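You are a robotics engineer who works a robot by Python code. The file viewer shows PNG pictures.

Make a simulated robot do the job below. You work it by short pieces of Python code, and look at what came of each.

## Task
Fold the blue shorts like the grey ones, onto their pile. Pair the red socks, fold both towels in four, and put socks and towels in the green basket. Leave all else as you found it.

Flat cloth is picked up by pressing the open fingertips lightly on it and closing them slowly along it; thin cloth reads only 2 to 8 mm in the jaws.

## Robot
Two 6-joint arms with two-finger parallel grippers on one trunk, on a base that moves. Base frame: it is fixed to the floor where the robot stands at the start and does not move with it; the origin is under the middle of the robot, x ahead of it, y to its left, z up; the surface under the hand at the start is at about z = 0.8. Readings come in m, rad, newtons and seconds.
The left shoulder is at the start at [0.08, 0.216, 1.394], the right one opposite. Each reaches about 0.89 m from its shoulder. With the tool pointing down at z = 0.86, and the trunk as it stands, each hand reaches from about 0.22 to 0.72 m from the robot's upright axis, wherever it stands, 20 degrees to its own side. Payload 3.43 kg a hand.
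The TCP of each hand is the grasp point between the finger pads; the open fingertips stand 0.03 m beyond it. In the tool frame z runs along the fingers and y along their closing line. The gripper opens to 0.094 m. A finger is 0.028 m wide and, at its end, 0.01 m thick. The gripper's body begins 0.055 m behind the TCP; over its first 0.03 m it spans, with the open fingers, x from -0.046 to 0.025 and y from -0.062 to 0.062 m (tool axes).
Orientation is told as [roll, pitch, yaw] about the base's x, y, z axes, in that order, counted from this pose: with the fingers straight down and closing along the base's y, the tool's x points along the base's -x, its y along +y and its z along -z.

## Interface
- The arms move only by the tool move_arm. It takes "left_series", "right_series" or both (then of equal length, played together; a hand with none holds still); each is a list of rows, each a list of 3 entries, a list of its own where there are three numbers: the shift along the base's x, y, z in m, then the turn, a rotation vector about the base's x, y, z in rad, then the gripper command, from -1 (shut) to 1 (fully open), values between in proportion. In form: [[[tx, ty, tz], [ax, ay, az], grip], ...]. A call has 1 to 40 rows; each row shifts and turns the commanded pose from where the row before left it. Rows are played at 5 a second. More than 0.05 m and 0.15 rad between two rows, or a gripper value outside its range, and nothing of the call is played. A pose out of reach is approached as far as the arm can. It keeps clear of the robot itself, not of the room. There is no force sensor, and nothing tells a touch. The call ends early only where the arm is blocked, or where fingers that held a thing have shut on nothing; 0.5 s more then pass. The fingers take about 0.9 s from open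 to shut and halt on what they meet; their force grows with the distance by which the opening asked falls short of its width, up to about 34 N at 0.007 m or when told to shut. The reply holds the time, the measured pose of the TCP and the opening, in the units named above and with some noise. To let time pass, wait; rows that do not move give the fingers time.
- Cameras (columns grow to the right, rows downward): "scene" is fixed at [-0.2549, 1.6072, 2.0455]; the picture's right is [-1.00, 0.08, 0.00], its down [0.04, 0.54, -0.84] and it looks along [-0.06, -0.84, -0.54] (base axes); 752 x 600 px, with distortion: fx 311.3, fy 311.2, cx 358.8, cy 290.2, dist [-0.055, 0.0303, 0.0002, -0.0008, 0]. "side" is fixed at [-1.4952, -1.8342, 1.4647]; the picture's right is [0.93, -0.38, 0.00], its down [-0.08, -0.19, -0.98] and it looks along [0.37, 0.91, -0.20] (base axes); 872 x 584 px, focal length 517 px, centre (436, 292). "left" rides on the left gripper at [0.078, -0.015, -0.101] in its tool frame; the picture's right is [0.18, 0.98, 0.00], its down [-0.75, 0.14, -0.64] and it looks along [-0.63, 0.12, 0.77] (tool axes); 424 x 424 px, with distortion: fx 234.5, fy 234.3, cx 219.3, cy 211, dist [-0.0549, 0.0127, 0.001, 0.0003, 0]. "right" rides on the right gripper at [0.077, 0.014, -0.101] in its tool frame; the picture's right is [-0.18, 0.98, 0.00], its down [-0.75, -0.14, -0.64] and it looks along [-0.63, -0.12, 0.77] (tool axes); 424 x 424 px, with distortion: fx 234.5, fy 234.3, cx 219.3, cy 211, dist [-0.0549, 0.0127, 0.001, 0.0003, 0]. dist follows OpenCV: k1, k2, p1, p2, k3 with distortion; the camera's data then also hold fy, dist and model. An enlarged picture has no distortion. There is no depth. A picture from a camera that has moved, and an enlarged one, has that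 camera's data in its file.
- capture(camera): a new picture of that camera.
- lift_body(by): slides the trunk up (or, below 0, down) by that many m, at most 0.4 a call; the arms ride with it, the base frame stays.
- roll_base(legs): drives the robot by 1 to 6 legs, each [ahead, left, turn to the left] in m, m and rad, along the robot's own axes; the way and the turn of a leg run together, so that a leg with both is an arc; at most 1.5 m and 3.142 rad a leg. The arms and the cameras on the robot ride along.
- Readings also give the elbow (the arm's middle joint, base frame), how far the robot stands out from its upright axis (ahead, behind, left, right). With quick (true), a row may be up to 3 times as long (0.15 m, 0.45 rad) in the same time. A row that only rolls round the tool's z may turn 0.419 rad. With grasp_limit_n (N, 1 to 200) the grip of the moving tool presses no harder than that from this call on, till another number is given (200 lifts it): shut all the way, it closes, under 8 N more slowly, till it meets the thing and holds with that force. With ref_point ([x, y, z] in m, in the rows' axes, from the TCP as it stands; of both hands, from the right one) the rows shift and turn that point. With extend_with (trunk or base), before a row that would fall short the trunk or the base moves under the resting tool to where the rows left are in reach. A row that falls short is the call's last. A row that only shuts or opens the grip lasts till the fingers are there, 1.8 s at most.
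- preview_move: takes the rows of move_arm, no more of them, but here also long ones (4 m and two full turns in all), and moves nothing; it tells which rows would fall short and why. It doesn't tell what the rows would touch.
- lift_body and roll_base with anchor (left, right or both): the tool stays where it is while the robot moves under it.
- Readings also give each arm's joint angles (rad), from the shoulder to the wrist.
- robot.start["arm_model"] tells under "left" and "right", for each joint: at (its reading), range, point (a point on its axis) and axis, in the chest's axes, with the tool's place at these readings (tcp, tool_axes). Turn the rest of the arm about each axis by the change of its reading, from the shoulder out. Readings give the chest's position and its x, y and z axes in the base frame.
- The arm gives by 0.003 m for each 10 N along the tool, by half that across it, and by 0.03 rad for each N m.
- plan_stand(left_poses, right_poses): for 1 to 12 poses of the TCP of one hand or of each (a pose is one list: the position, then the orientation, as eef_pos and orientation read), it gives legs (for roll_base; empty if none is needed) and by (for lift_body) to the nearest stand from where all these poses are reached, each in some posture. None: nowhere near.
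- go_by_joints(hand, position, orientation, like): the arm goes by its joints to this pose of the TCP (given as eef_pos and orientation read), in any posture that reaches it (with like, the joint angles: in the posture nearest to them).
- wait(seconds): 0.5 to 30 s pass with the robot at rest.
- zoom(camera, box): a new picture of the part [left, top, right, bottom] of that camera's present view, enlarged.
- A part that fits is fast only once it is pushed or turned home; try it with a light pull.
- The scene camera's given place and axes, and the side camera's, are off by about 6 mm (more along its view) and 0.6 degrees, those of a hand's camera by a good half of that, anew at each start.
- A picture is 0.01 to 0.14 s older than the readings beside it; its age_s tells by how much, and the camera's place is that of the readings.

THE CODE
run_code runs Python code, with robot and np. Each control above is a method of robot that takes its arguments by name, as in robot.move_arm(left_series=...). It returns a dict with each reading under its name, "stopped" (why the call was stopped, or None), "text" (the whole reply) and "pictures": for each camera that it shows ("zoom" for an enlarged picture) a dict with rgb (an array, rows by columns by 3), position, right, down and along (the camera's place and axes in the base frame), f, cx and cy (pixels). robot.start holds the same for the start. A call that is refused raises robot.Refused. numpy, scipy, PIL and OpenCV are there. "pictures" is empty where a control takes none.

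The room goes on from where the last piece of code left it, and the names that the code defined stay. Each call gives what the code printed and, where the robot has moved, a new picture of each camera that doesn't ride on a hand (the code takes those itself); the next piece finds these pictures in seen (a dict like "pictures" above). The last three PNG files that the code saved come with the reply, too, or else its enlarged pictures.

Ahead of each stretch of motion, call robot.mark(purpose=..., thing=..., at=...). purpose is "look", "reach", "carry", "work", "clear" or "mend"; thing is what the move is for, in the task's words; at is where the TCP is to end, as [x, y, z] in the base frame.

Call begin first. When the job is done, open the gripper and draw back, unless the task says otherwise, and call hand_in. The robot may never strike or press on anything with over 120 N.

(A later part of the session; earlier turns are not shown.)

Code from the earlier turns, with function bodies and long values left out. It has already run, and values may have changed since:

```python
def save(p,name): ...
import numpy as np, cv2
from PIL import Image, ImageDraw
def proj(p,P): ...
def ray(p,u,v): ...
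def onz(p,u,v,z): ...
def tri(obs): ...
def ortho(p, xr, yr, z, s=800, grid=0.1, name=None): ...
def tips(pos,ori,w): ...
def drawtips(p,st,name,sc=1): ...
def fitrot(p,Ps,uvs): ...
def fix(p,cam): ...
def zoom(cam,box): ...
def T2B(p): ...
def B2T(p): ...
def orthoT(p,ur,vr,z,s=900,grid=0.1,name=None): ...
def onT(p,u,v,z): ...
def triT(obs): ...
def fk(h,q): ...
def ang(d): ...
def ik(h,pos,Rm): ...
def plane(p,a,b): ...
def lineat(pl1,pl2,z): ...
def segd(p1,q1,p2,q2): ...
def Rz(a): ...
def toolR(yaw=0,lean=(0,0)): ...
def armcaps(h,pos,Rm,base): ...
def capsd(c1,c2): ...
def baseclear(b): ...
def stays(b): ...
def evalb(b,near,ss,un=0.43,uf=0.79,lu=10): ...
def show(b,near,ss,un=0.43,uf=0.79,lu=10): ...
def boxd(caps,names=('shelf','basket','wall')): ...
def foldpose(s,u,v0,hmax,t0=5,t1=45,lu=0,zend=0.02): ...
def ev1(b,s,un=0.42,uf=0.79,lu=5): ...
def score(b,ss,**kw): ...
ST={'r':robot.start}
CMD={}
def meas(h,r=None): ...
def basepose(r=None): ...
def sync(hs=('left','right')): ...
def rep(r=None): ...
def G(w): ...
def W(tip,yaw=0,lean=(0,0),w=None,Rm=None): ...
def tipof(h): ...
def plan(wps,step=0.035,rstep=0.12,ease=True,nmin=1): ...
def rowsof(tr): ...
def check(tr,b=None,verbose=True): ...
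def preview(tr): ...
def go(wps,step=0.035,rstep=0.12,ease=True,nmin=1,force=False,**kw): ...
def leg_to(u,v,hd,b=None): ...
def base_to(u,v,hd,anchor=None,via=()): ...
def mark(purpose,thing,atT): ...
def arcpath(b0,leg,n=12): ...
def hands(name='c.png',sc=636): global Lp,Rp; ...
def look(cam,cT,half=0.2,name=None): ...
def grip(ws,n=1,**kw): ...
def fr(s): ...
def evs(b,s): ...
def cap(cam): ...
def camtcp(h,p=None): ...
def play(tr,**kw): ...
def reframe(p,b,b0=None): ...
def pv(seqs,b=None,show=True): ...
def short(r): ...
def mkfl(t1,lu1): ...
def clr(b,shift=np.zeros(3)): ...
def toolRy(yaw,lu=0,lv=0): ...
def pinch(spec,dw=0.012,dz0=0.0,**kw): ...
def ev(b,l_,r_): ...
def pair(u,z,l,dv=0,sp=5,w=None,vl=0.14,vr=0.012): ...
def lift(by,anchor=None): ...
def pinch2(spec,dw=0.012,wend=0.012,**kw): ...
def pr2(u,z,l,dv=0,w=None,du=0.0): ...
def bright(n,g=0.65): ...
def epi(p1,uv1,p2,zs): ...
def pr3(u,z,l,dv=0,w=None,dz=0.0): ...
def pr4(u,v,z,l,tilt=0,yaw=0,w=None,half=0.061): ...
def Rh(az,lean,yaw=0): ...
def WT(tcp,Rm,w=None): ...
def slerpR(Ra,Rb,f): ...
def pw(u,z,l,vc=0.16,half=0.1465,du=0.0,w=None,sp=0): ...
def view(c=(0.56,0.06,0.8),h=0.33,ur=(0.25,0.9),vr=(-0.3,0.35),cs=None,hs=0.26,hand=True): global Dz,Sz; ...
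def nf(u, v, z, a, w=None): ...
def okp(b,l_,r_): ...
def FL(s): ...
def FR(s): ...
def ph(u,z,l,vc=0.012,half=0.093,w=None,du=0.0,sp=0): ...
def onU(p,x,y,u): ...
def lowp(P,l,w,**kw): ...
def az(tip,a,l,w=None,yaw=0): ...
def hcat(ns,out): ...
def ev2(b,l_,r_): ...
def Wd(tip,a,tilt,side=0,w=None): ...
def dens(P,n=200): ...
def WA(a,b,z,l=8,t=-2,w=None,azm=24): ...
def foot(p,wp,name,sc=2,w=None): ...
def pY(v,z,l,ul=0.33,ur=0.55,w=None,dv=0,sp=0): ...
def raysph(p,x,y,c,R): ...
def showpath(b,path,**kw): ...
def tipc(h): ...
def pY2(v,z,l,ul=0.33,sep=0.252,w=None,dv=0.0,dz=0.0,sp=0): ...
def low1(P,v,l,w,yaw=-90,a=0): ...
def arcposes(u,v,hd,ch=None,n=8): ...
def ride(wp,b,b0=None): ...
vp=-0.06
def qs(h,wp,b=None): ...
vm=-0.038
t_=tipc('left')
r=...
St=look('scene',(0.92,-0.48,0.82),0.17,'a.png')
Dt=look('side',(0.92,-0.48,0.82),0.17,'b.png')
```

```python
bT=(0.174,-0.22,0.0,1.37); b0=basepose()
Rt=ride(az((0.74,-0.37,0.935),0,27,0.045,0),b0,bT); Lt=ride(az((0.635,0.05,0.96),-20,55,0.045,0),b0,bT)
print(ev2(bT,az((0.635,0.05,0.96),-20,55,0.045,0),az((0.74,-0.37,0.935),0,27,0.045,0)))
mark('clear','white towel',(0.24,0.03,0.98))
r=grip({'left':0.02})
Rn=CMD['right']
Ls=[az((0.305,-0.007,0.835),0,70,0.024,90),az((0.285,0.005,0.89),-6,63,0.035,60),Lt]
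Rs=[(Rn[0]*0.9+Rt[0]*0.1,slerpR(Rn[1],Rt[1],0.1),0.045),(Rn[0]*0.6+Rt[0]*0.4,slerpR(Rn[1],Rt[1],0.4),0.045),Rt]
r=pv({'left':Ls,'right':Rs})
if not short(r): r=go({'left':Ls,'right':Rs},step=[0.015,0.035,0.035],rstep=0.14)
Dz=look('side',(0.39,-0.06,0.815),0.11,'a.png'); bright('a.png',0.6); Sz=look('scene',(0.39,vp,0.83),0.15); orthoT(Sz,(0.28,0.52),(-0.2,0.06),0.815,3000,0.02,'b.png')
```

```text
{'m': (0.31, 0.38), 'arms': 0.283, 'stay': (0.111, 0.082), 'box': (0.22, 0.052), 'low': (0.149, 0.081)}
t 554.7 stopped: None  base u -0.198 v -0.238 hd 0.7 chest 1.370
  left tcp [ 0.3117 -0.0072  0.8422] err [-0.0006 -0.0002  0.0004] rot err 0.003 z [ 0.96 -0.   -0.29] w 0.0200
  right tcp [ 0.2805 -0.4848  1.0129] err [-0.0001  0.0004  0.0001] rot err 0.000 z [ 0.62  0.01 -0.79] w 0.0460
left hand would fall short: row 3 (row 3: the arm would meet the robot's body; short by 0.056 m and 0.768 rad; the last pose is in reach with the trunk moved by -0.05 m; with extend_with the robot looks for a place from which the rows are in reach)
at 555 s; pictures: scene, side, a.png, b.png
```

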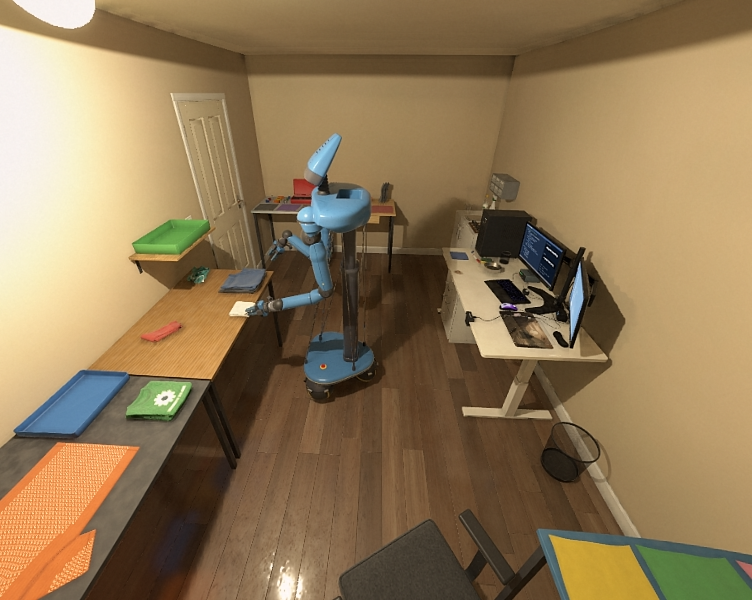

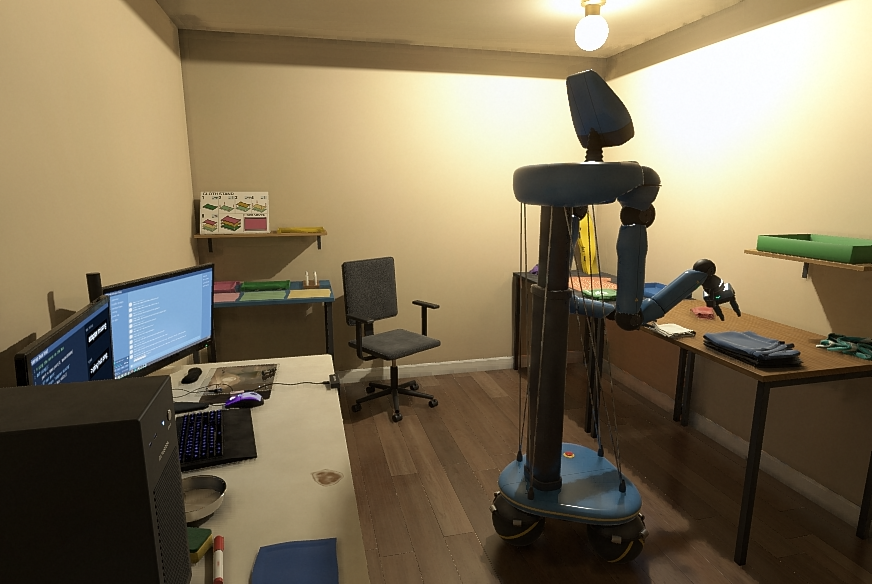

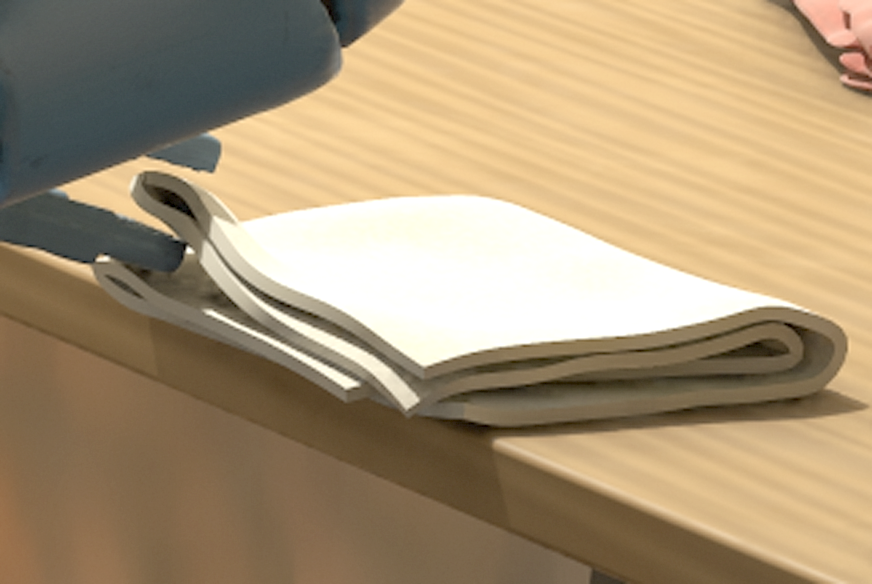

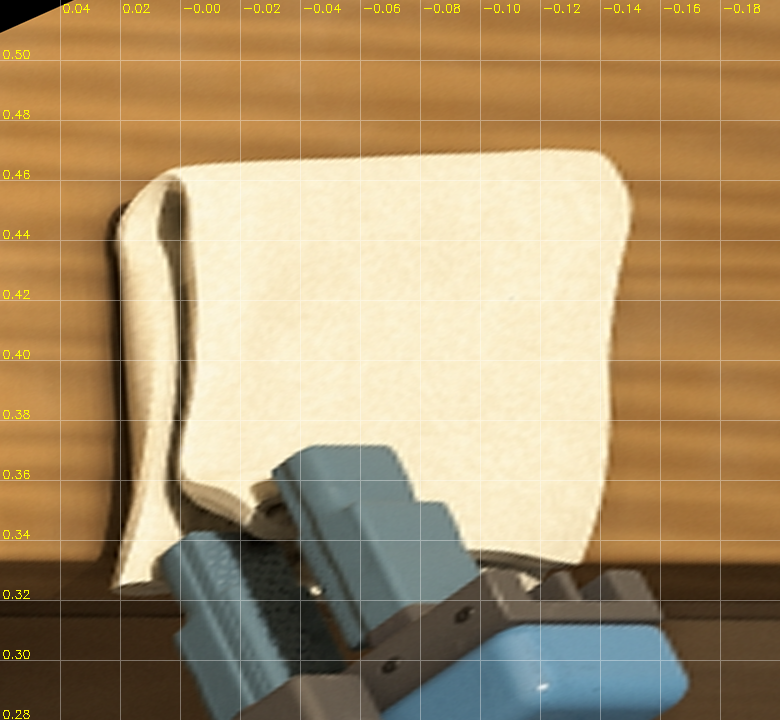

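```python
print({k:np.round(v,2) for k,v in ST['r'].items() if 'joint' in k}); print(qs('left',CMD['left']),qs('right',CMD['right']))
for Lx in [Lt,ride(az((0.66,0.06,0.98),-20,52,0.045,0),b0,bT),ride(az((0.66,0.06,0.98),-10,45,0.045,30),b0,bT),ride(az((0.68,0.08,0.98),-20,52,0.045,0),b0,bT)]:
    Ls=[az((0.305,-0.007,0.835),0,70,0.024,90),az((0.295,0.005,0.89),-4,60,0.035,65),Lx]
    tr=plan({'left':Ls},[0.015,0.035,0.035],0.14); check(tr)
    print(short(pv({'left':tr['left'][1:]},show=False)))
```

```text
{'left_joint angles': array([ 0.06, -0.28,  0.  ,  1.62,  0.76, -0.09,  0.79]), 'right_joint angles': array([ 0.13, -0.1 ,  0.  ,  2.35,  0.08, -1.58, -0.88]), "left joints allow a turn about the tool's z of": array([ 3.84, -2.44])}
(array([ 0.05, -0.27,  1.61, -0.75,  0.09, -0.81]), 0.88, 0.525) (array([-0.14, -0.1 ,  2.34,  0.08,  1.58, -0.89]), 0.22, 0.335)
rows 17 {'ml': (0.312, 17), 'mr': (0.223, 17), 'arms': (0.274, 17), 'stay': (0.037, 0), 'box': (0.446, 0), 'low': (0.083, 0)}
[('left', "row 13, 14, 15, 16, 17 (row 13: the arm would meet the robot's body; s")]
rows 17 {'ml': (0.312, 17), 'mr': (0.223, 17), 'arms': (0.283, 13), 'stay': (0.037, 0), 'box': (0.446, 0), 'low': (0.083, 0)}
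[]
rows 13 {'ml': (0.25, 13), 'mr': (0.223, 13), 'arms': (0.291, 10), 'stay': (0.037, 0), 'box': (0.446, 0), 'low': (0.083, 0)}
[]
rows 17 {'ml': (0.377, 15), 'mr': (0.223, 17), 'arms': (0.285, 12), 'stay': (0.037, 0), 'box': (0.446, 0), 'low': (0.083, 0)}
[]
at 555 s; pictures: scene, side
```

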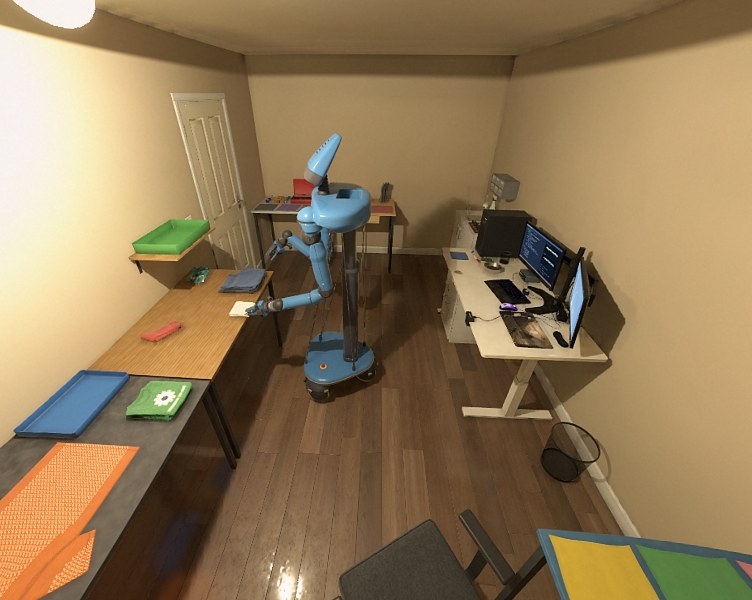

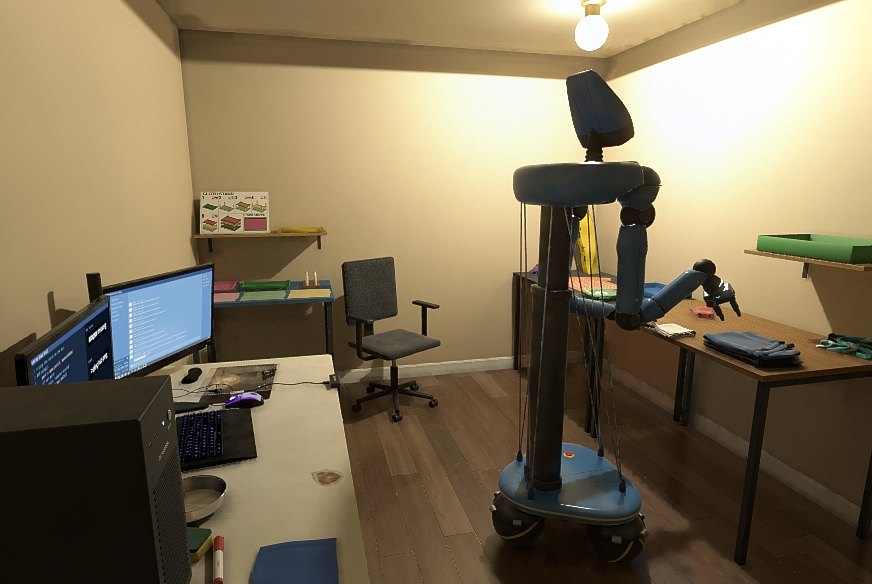

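```python
Lt=ride(az((0.66,0.06,0.98),-20,52,0.045,0),b0,bT)
r=go({'left':[az((0.305,-0.007,0.835),0,69,0.022,90)]},step=0.015)
Dz=look('side',(0.39,-0.06,0.815),0.11,'a.png'); bright('a.png',0.6); Sz=look('scene',(0.39,vp,0.83),0.15); orthoT(Sz,(0.28,0.52),(-0.2,0.06),0.815,3000,0.02,'b.png')
```

```text
rows 4 {'ml': (0.781, 4), 'mr': (0.223, 4), 'arms': (0.306, 3), 'stay': (0.037, 0), 'box': (0.446, 0), 'low': (0.083, 0)}
t 556.1 stopped: None  base u -0.198 v -0.238 hd 0.7 chest 1.370
  left tcp [ 0.2762 -0.0063  0.8458] err [-0.0008  0.0007  0.    ] rot err 0.005 z [ 0.93 -0.   -0.35] w 0.0228
  right tcp [ 0.2806 -0.4848  1.0129] err [0.     0.0004 0.0001] rot err 0.000 z [ 0.62  0.01 -0.79] w 0.0460
at 556 s; pictures: scene, side, a.png, b.png
```

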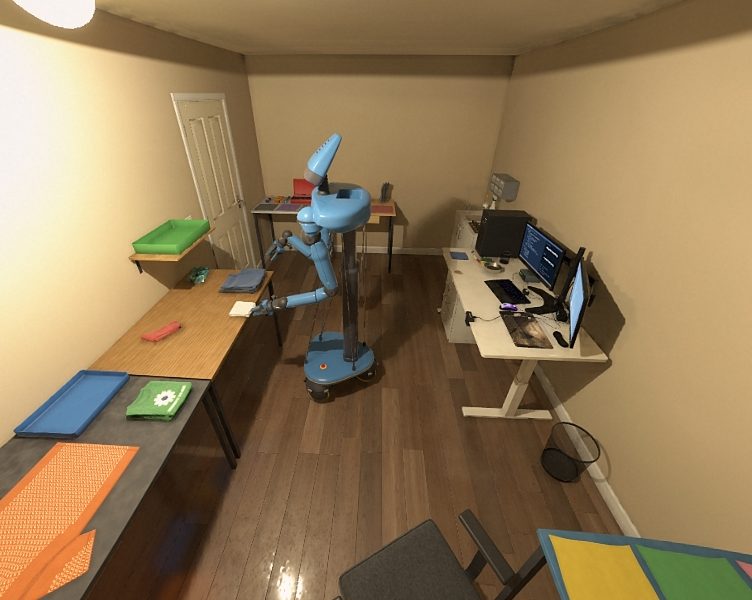

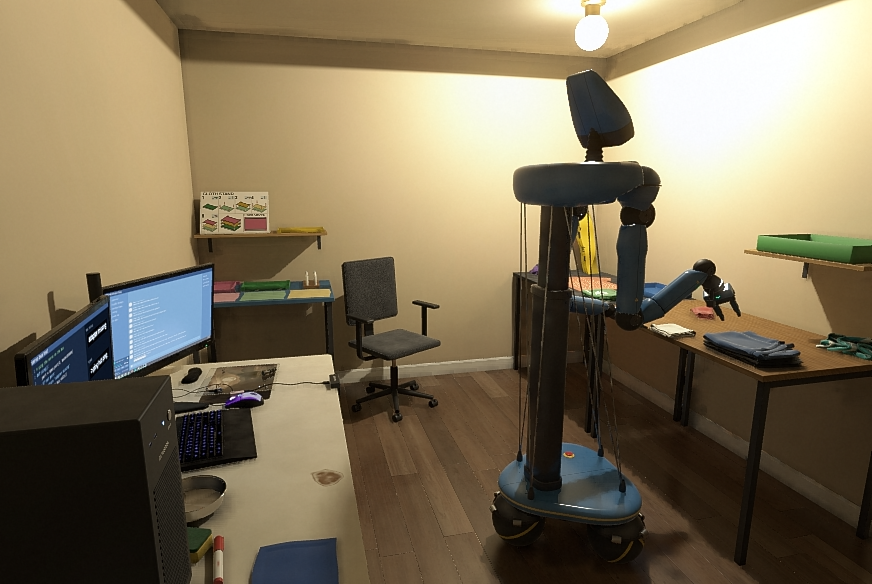

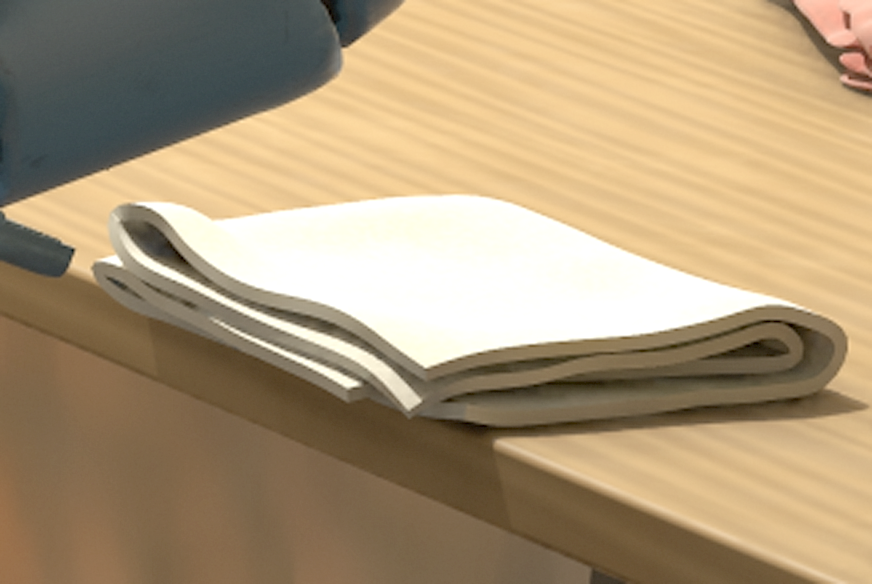

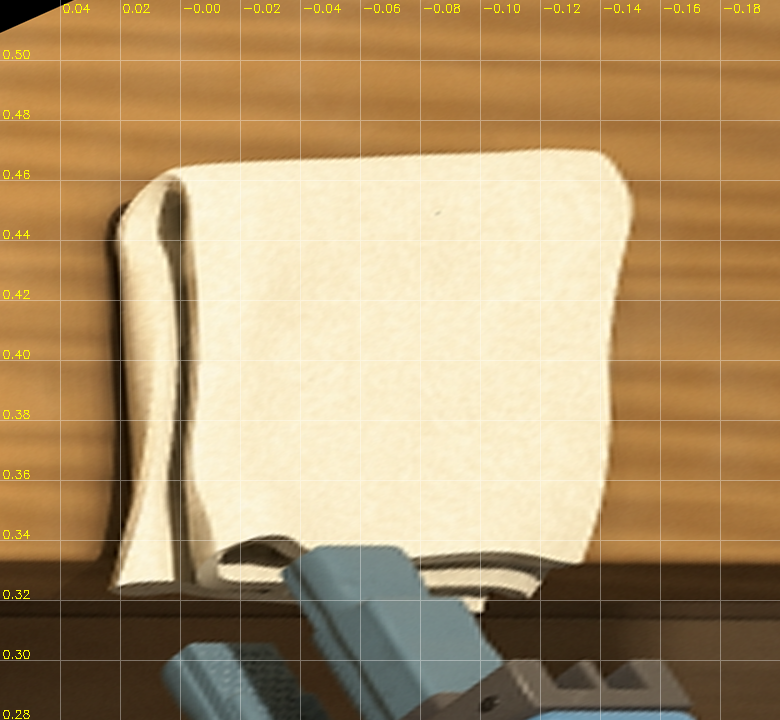

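```python
Rn=CMD['right']
Ls=[az((0.295,0.005,0.89),-4,60,0.035,65),Lt]
Rs=[(Rn[0]*0.65+Rt[0]*0.35,slerpR(Rn[1],Rt[1],0.35),0.045),Rt]
tr=plan({'left':Ls,'right':Rs},0.035,0.14); check(tr)
r=pv({h:tr[h][1:] for h in tr})
if not short(r):
    mark('reach','teal towel',(0.726,-0.37,0.962))
    r=play(tr)
    if not r['stopped']: r=base_to(0.172,-0.22,0)
hands(); Rz1=zoom('right',[110,60,310,260]); Image.fromarray(cv2.resize(Rz1['rgb'],(848,848),interpolation=cv2.INTER_CUBIC)).save('a.png'); bright('a.png',0.8)
St=look('scene',(0.87,-0.42,0.82),0.14,'b.png'); bright('b.png',0.6)
```

```text
rows 14 {'ml': (0.312, 14), 'mr': (0.223, 0), 'arms': (0.29, 11), 'stay': (0.037, 0), 'box': (0.389, 14), 'low': (0.12, 0)}
every row is in reach
t 559.6 stopped: None  base u -0.198 v -0.238 hd 0.7 chest 1.370
  left tcp [0.2617 0.0554 0.9986] err [-0.0005  0.0002  0.0002] rot err 0.004 z [ 0.74 -0.26 -0.62] w 0.0456
  right tcp [ 0.3558 -0.3812  0.9619] err [-0.0001  0.0007  0.0003] rot err 0.004 z [ 0.45  0.   -0.89] w 0.0460
t 563.4 stopped: None  base u 0.177 v -0.221 hd -0.1 chest 1.370
  left tcp [0.6353 0.0698 0.9988] err [0. 0. 0.] rot err 0.000 z [ 0.74 -0.27 -0.61] w 0.0456
  right tcp [ 0.7259 -0.3676  0.9624] err [0. 0. 0.] rot err 0.000 z [ 0.45 -0.   -0.89] w 0.0460
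at 563 s; pictures: scene, side, c.png, a.png, b.png
```

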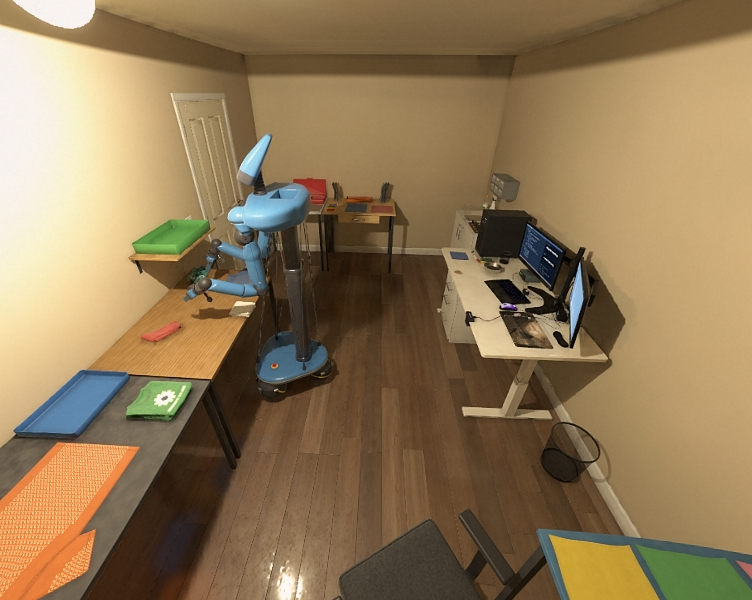

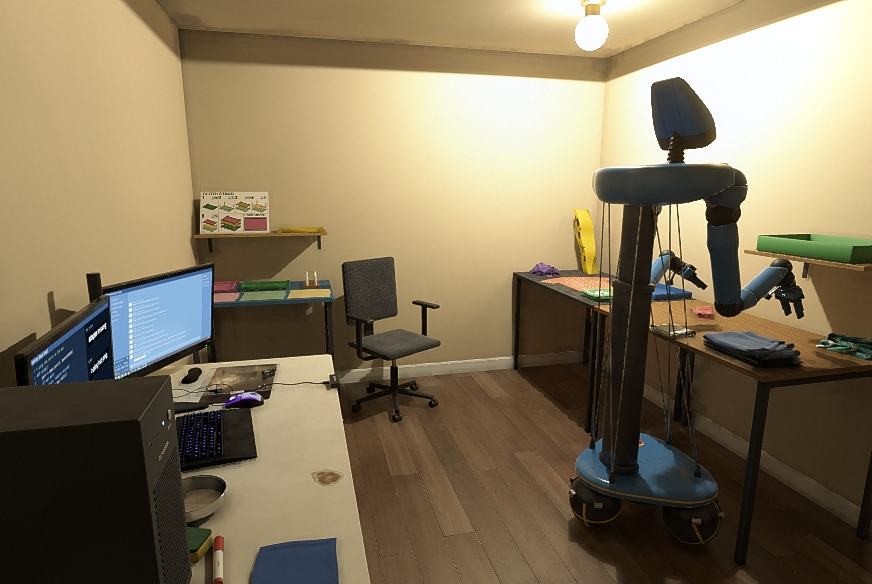

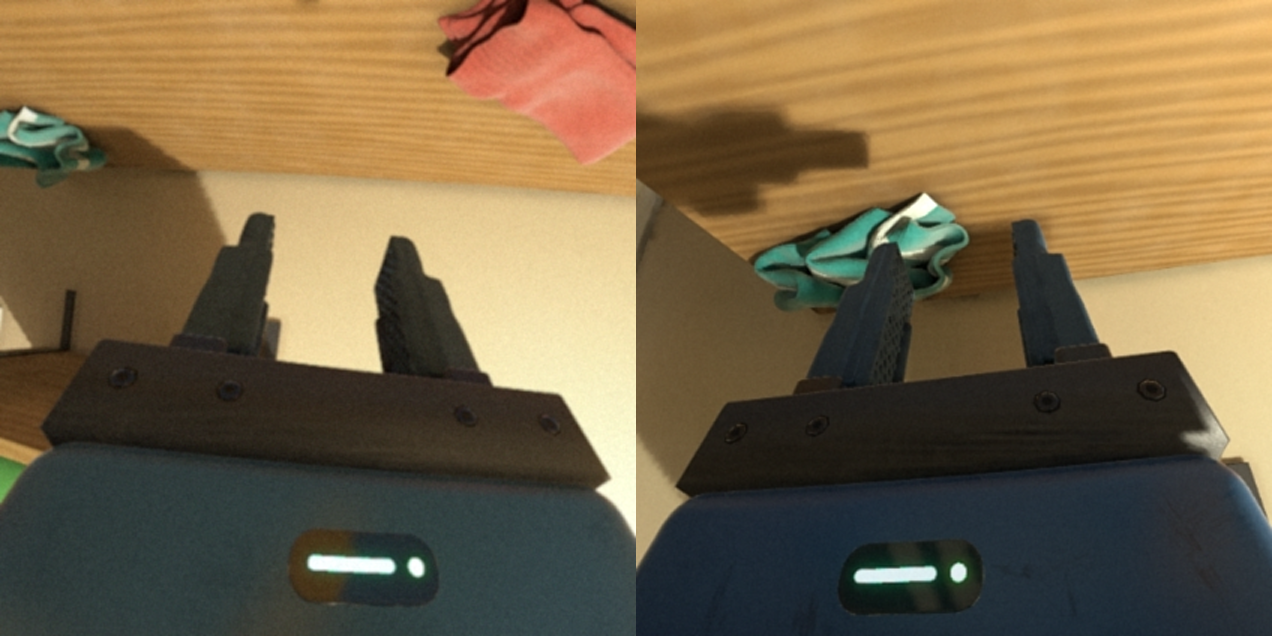

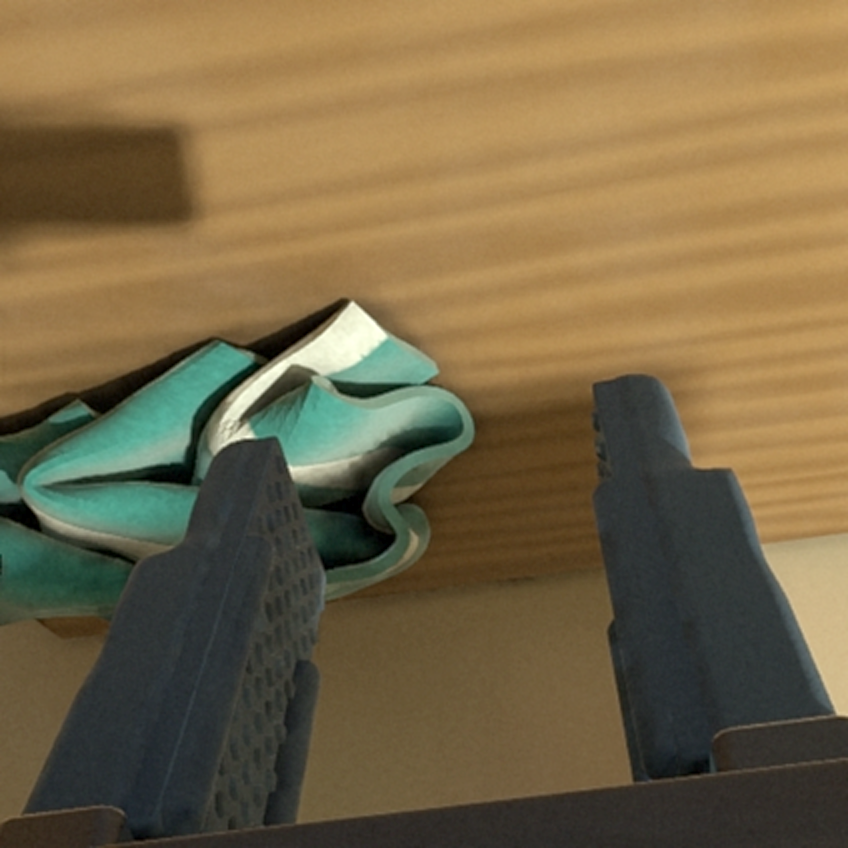

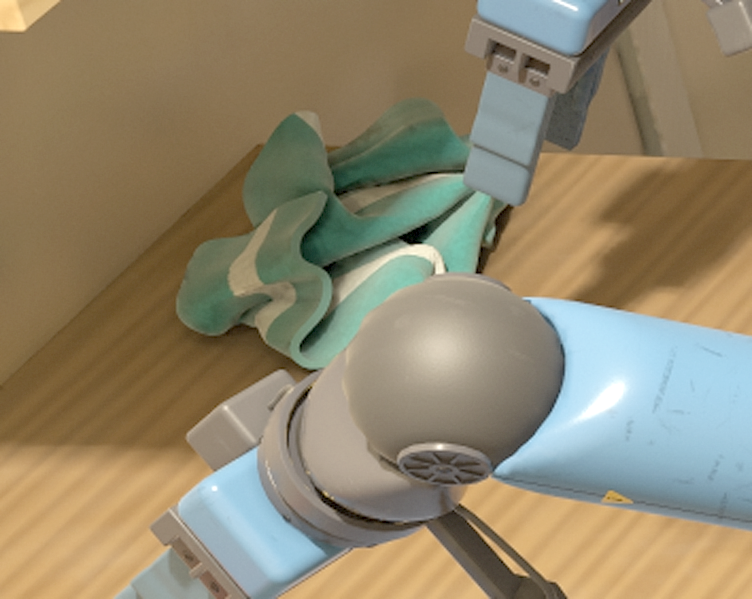

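```python
Rz2=zoom('right',[160,115,230,185]); Image.fromarray(cv2.resize(Rz2['rgb'],(848,848),interpolation=cv2.INTER_CUBIC)).save('a.png'); bright('a.png',0.8)
Dt2=look('side',(0.85,-0.40,0.815),0.075,'b.png'); bright('b.png',0.7)
print('corner',onT(Rz1,439/2,373/2,0.804),'stripe end',onT(Rz1,350/2,300/2,0.806),'curl',onT(Rz1,315/2,380/2,0.82),onT(Rz1,235/2,400/2,0.806))
print(triT([(Rz1,350/2,300/2),(Dt,120,275)]),triT([(Rz1,315/2,380/2),(Dt,177,212)]))
orthoT(Rz1,(0.79,0.93),(-0.49,-0.33),0.806,5000,0.02,'c.png'); bright('c.png',0.8)
```

```text
corner [ 0.8709 -0.3871  0.804 ] stripe end [ 0.8289 -0.4066  0.806 ] curl [ 0.8448 -0.4226  0.82  ] [ 0.8646 -0.4566  0.806 ]
(array([ 0.8273, -0.4067,  0.8095]), array([0.0016, 0.0016])) (array([ 0.831 , -0.4188,  0.8332]), array([0.0013, 0.0013]))
at 563 s; pictures: a.png, b.png, c.png
```

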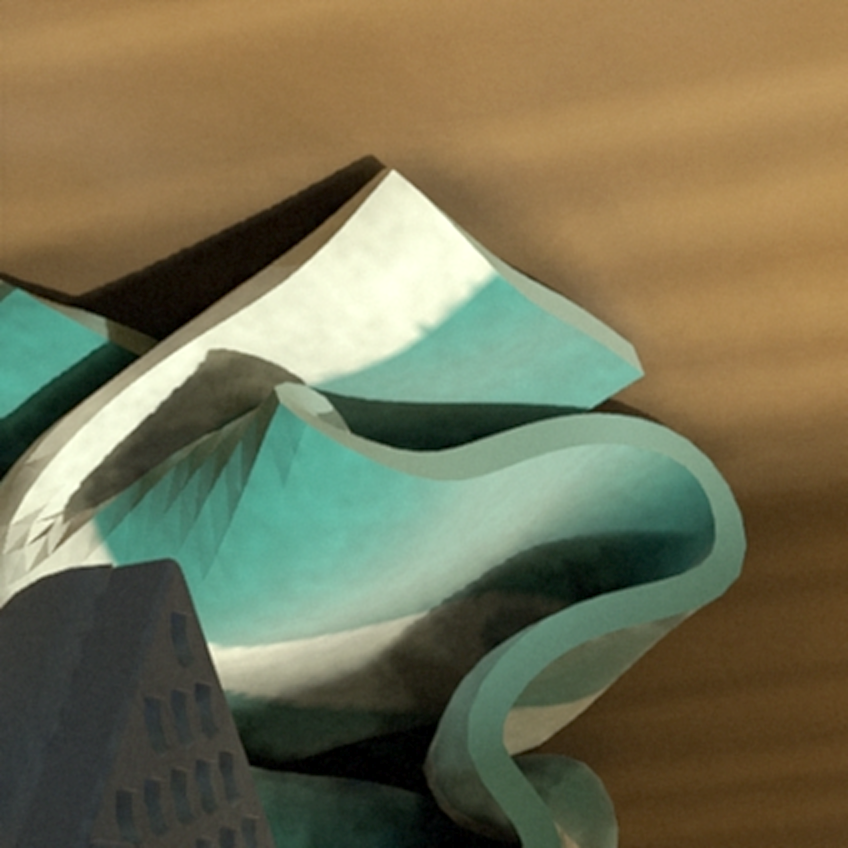

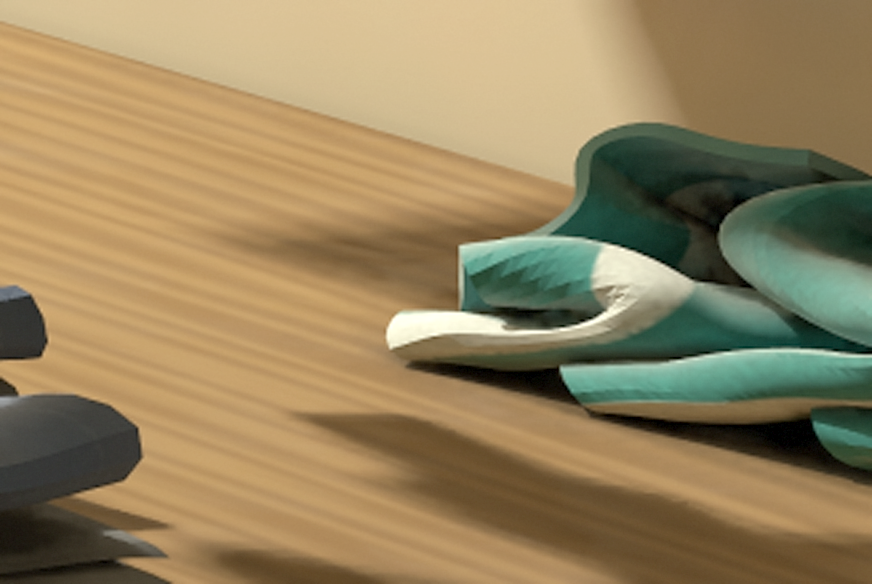

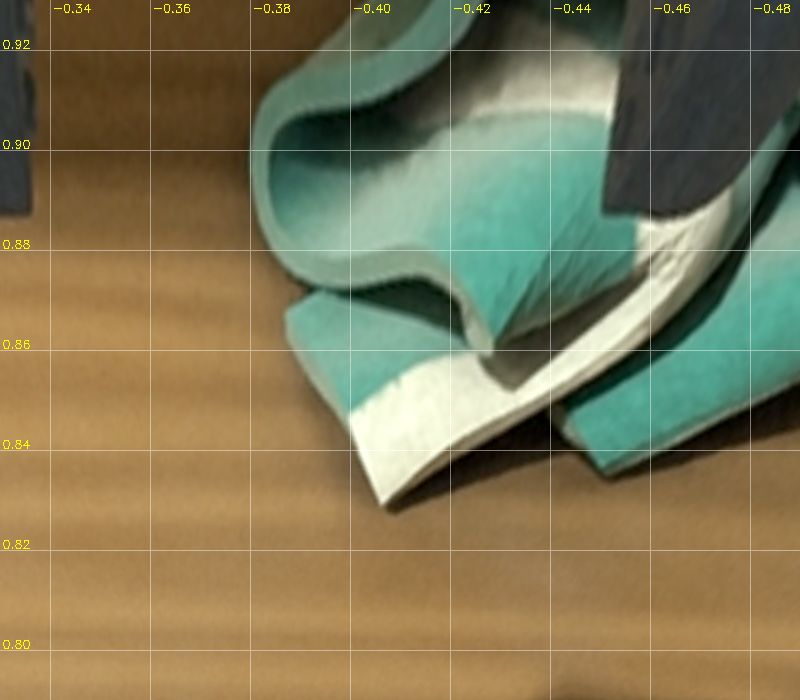

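```python
A=np.array([0.828,-0.407]); e1=np.array([np.cos(np.radians(26)),np.sin(np.radians(26))]); e2=np.array([e1[1],-e1[0]])
def WB(a,b,z,l=24,t=-7,w=None): return WA(a,b,z,l,t,w,26)
fin=WB(0.015,0.012,0.8095,w=0.039)
seq=[az((0.775,-0.405,0.868),16,27,0.04),WB(0.002,0.012,0.84,w=0.039)]
tr=plan({'right':seq+[fin]},0.025); check(tr); print(ev2(basepose(),CMD['left'],fin)); pv({'right':seq+[fin]})
foot(Rz2,fin,'a.png')
```

```text
rows 9 {'ml': (0.301, 9), 'mr': (0.372, 0), 'arms': (0.29, 0), 'stay': (0.081, 1), 'box': (0.045, 6), 'low': (0.069, 9)}
{'m': (0.3, 0.65), 'arms': 0.305, 'stay': (0.123, 0.084), 'box': (0.194, 0.083), 'low': (0.177, 0.053)}
every row is in reach
at 563 s; pictures: scene, side, a.png
```

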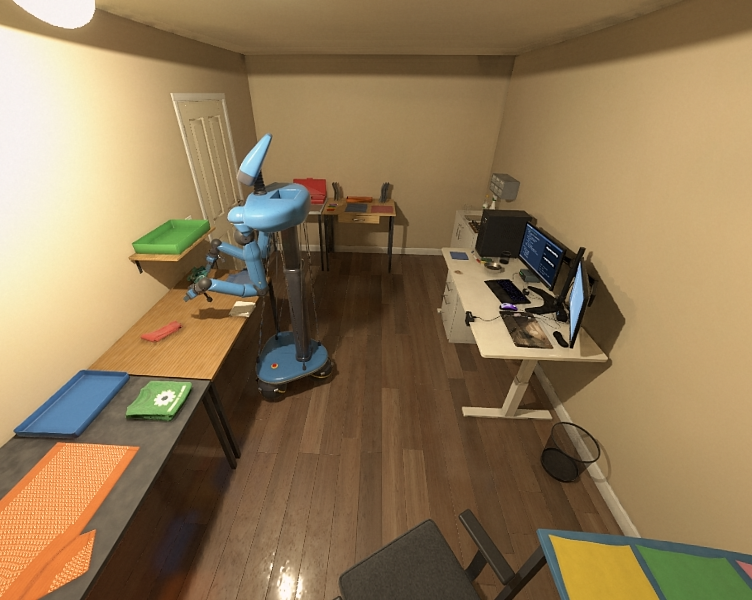

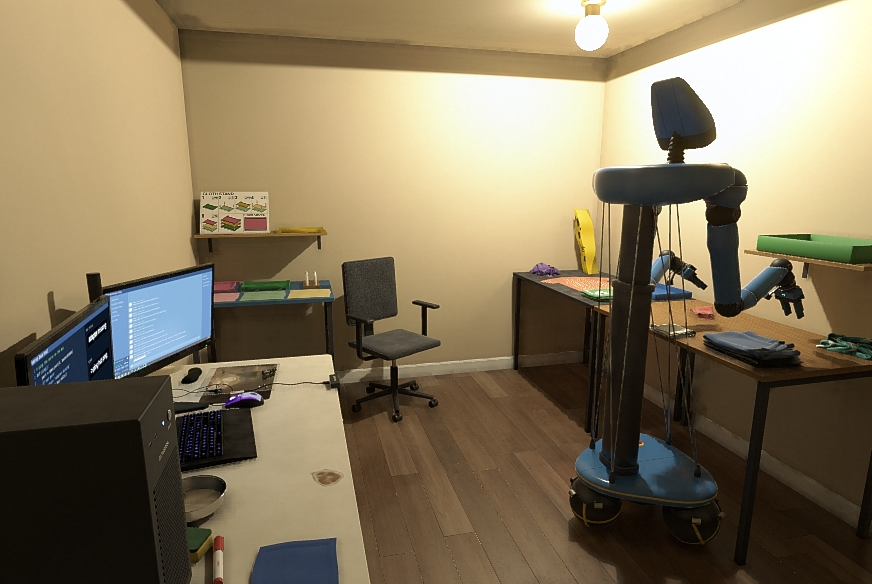

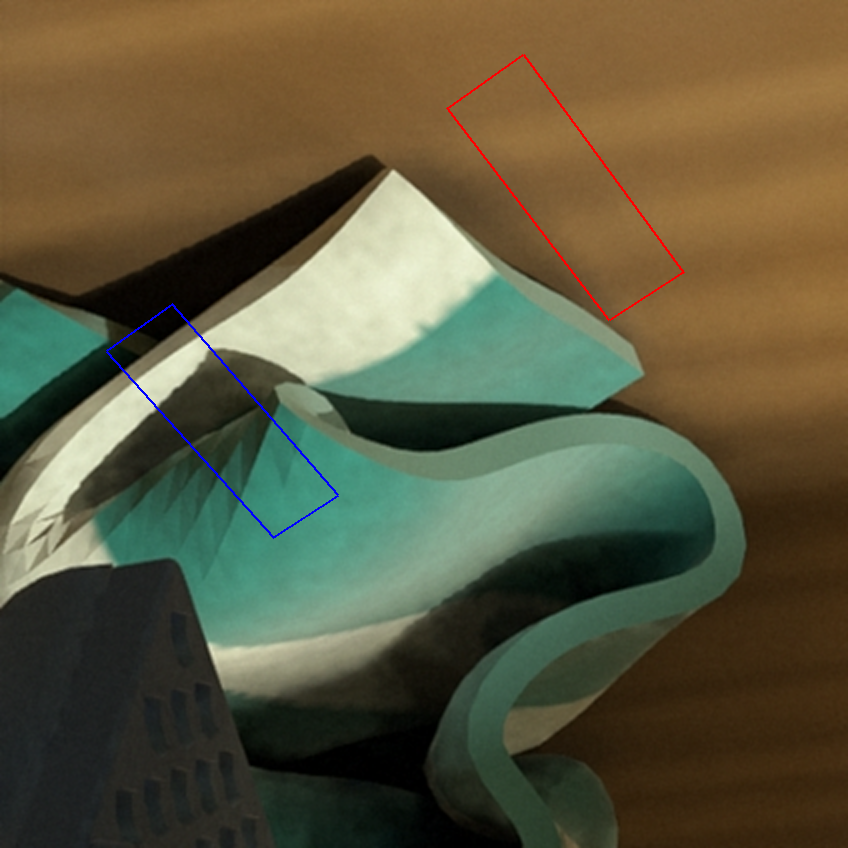

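```python
mark('reach','teal towel',(0.835,-0.415,0.837))
r=go({'right':seq+[fin]},step=[0.028,0.022,0.012])
Rz1=zoom('right',[120,60,300,240]); foot(Rz1,CMD['right'],'a.png')
if not r['stopped']: r=pinch2({'right':WB(0.014,0.001,0.8085,t=-4)},dw=0.018)
Rz2=zoom('right',[120,60,300,240]); Image.fromarray(cv2.resize(Rz2['rgb'],(848,848),interpolation=cv2.INTER_CUBIC)).save('b.png'); bright('b.png',0.7)
look('side',(0.85,-0.41,0.83),0.1,'c.png'); bright('c.png',0.7)
```

```text
rows 10 {'ml': (0.301, 10), 'mr': (0.372, 0), 'arms': (0.29, 0), 'stay': (0.081, 0), 'box': (0.047, 5), 'low': (0.069, 10)}
t 565.8 stopped: None  base u 0.177 v -0.221 hd -0.1 chest 1.370
  left tcp [0.6355 0.0695 0.9988] err [ 0.0002 -0.0003  0.    ] rot err 0.001 z [ 0.74 -0.27 -0.61] w 0.0456
  right tcp [ 0.8353 -0.4141  0.838 ] err [ 0.0011 -0.0007  0.0013] rot err 0.007 z [ 0.42  0.07 -0.9 ] w 0.0400
t 566.7 stopped: None  base u 0.177 v -0.221 hd -0.1 chest 1.370
  left tcp [0.6356 0.0696 0.9987] err [ 0.0003 -0.0002 -0.0001] rot err 0.001 z [ 0.74 -0.27 -0.62] w 0.0456
  right tcp [ 0.8309 -0.4059  0.8379] err [ 0.0018 -0.0006  0.0021] rot err 0.010 z [ 0.4   0.11 -0.91] w 0.0064
at 567 s; pictures: scene, side, a.png, b.png, c.png
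```

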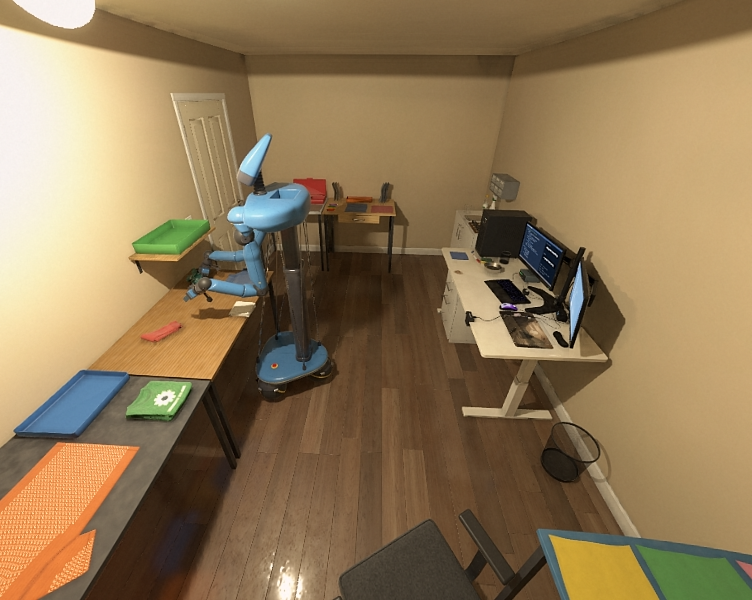

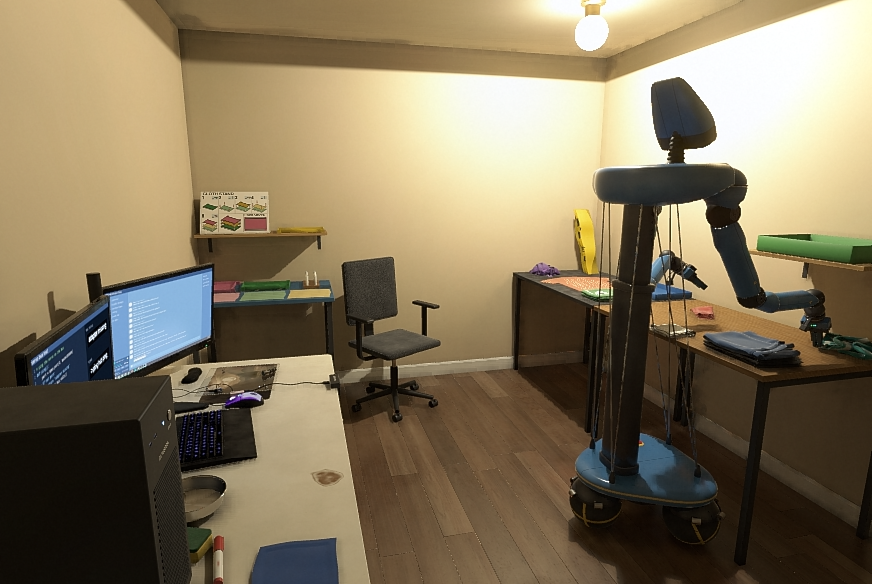

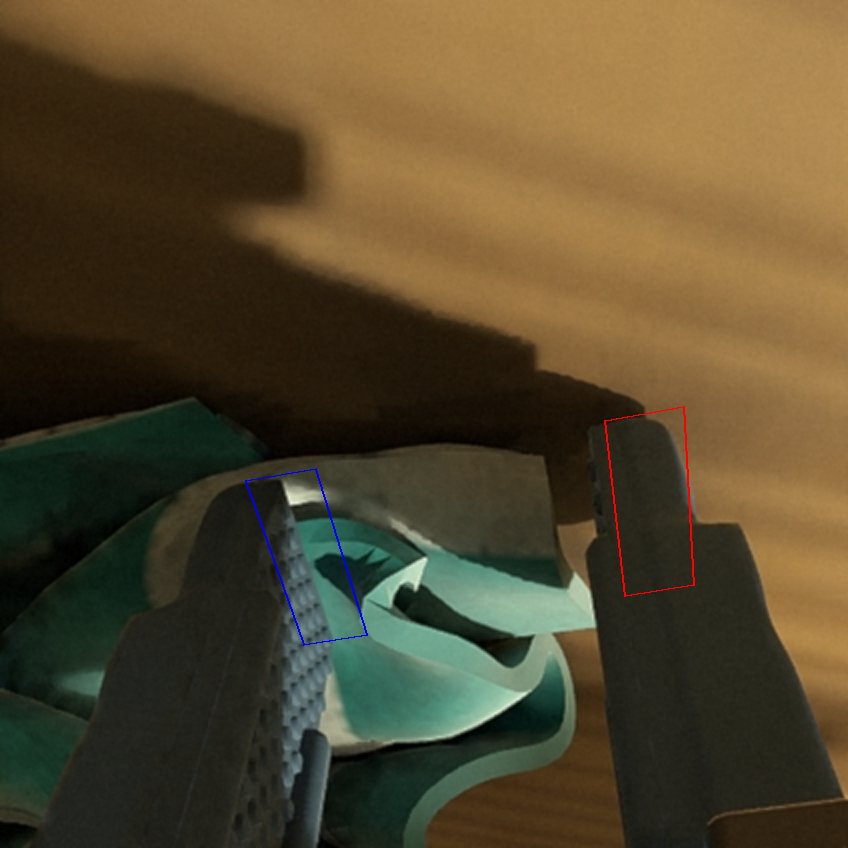

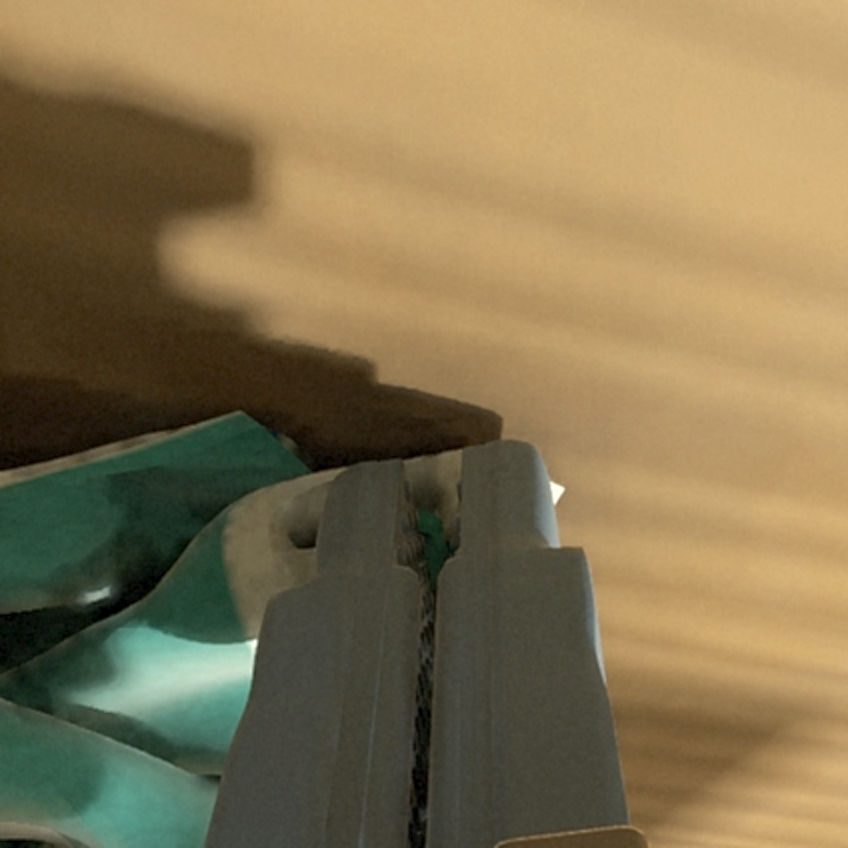

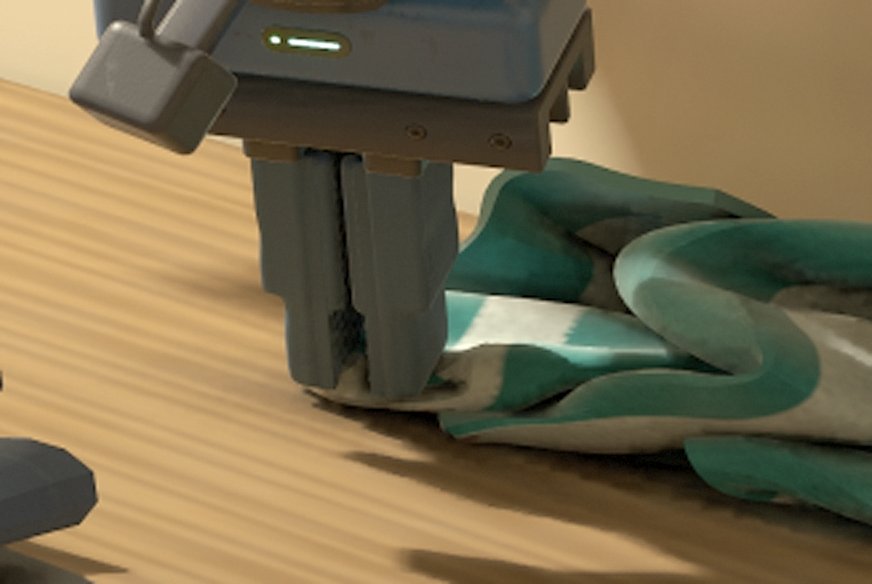

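```python
Rs=[az((0.83,-0.395,0.835),26,26,None,3),az((0.77,-0.33,0.875),27,33,None,22),az((0.71,-0.23,0.95),28,45,None,55),az((0.675,-0.12,1.08),28,62,None,90)]
Ln=CMD['left']; Le=az((0.62,0.17,0.98),-45,58,0.045,0)
Ls=[(Ln[0]+(Le[0]-Ln[0])*f,slerpR(Ln[1],Le[1],f),0.045) for f in (0.08,0.35,0.7,1.0)]
tr=plan({'right':Rs,'left':Ls},[0.02,0.03,0.035,0.035],0.14); w=check(tr)
r=pv({h:tr[h][1:] for h in tr}); print(ev2(basepose()[:3]+(1.5,),ride(Le,basepose()[:3]+(1.5,)),ride(Rs[-1],basepose()[:3]+(1.5,))))
if not short(r) and w['box'][0]>0.03:
    mark('carry','teal towel',(0.652,-0.132,1.224))
    r=play(tr)
    if not r['stopped'] and r['right_grip_width']>0.002: lift(0.13)
hands(); Sz=look('scene',(0.70,-0.17,1.0),0.35,'a.png'); Dz=look('side',(0.70,-0.17,1.0),0.4,'b.png')
```

```text
rows 15 {'ml': (0.087, 15), 'mr': (0.338, 15), 'arms': (0.211, 15), 'stay': (0.032, 14), 'box': (0.053, 3), 'low': (0.07, 0)}
every row is in reach
{'m': (0.09, 0.34), 'arms': 0.211, 'stay': (0.207, 0.038), 'box': (0.259, 0.062), 'low': (0.285, 0.208)}
t 570.5 stopped: None  base u 0.177 v -0.221 hd -0.1 chest 1.370
  left tcp [0.6028 0.188  0.996 ] err [0.0008 0.     0.0001] rot err 0.004 z [ 0.6  -0.6  -0.53] w 0.0456
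  right tcp [ 0.6527 -0.1329  1.0934] err [ 0.0011 -0.0004 -0.0007] rot err 0.005 z [ 0.78  0.41 -0.47] w 0.0048
t 573.0 stopped: None  base u 0.177 v -0.221 hd -0.1 chest 1.500
  left tcp [0.6026 0.1881 1.1255] err [0. 0. 0.] rot err 0.000 z [ 0.6  -0.6  -0.53] w 0.0456
  right tcp [ 0.6525 -0.1328  1.2229] err [0. 0. 0.] rot err 0.000 z [ 0.78  0.41 -0.47] w 0.0048
at 575 s; pictures: scene, side, c.png, a.png, b.png
```

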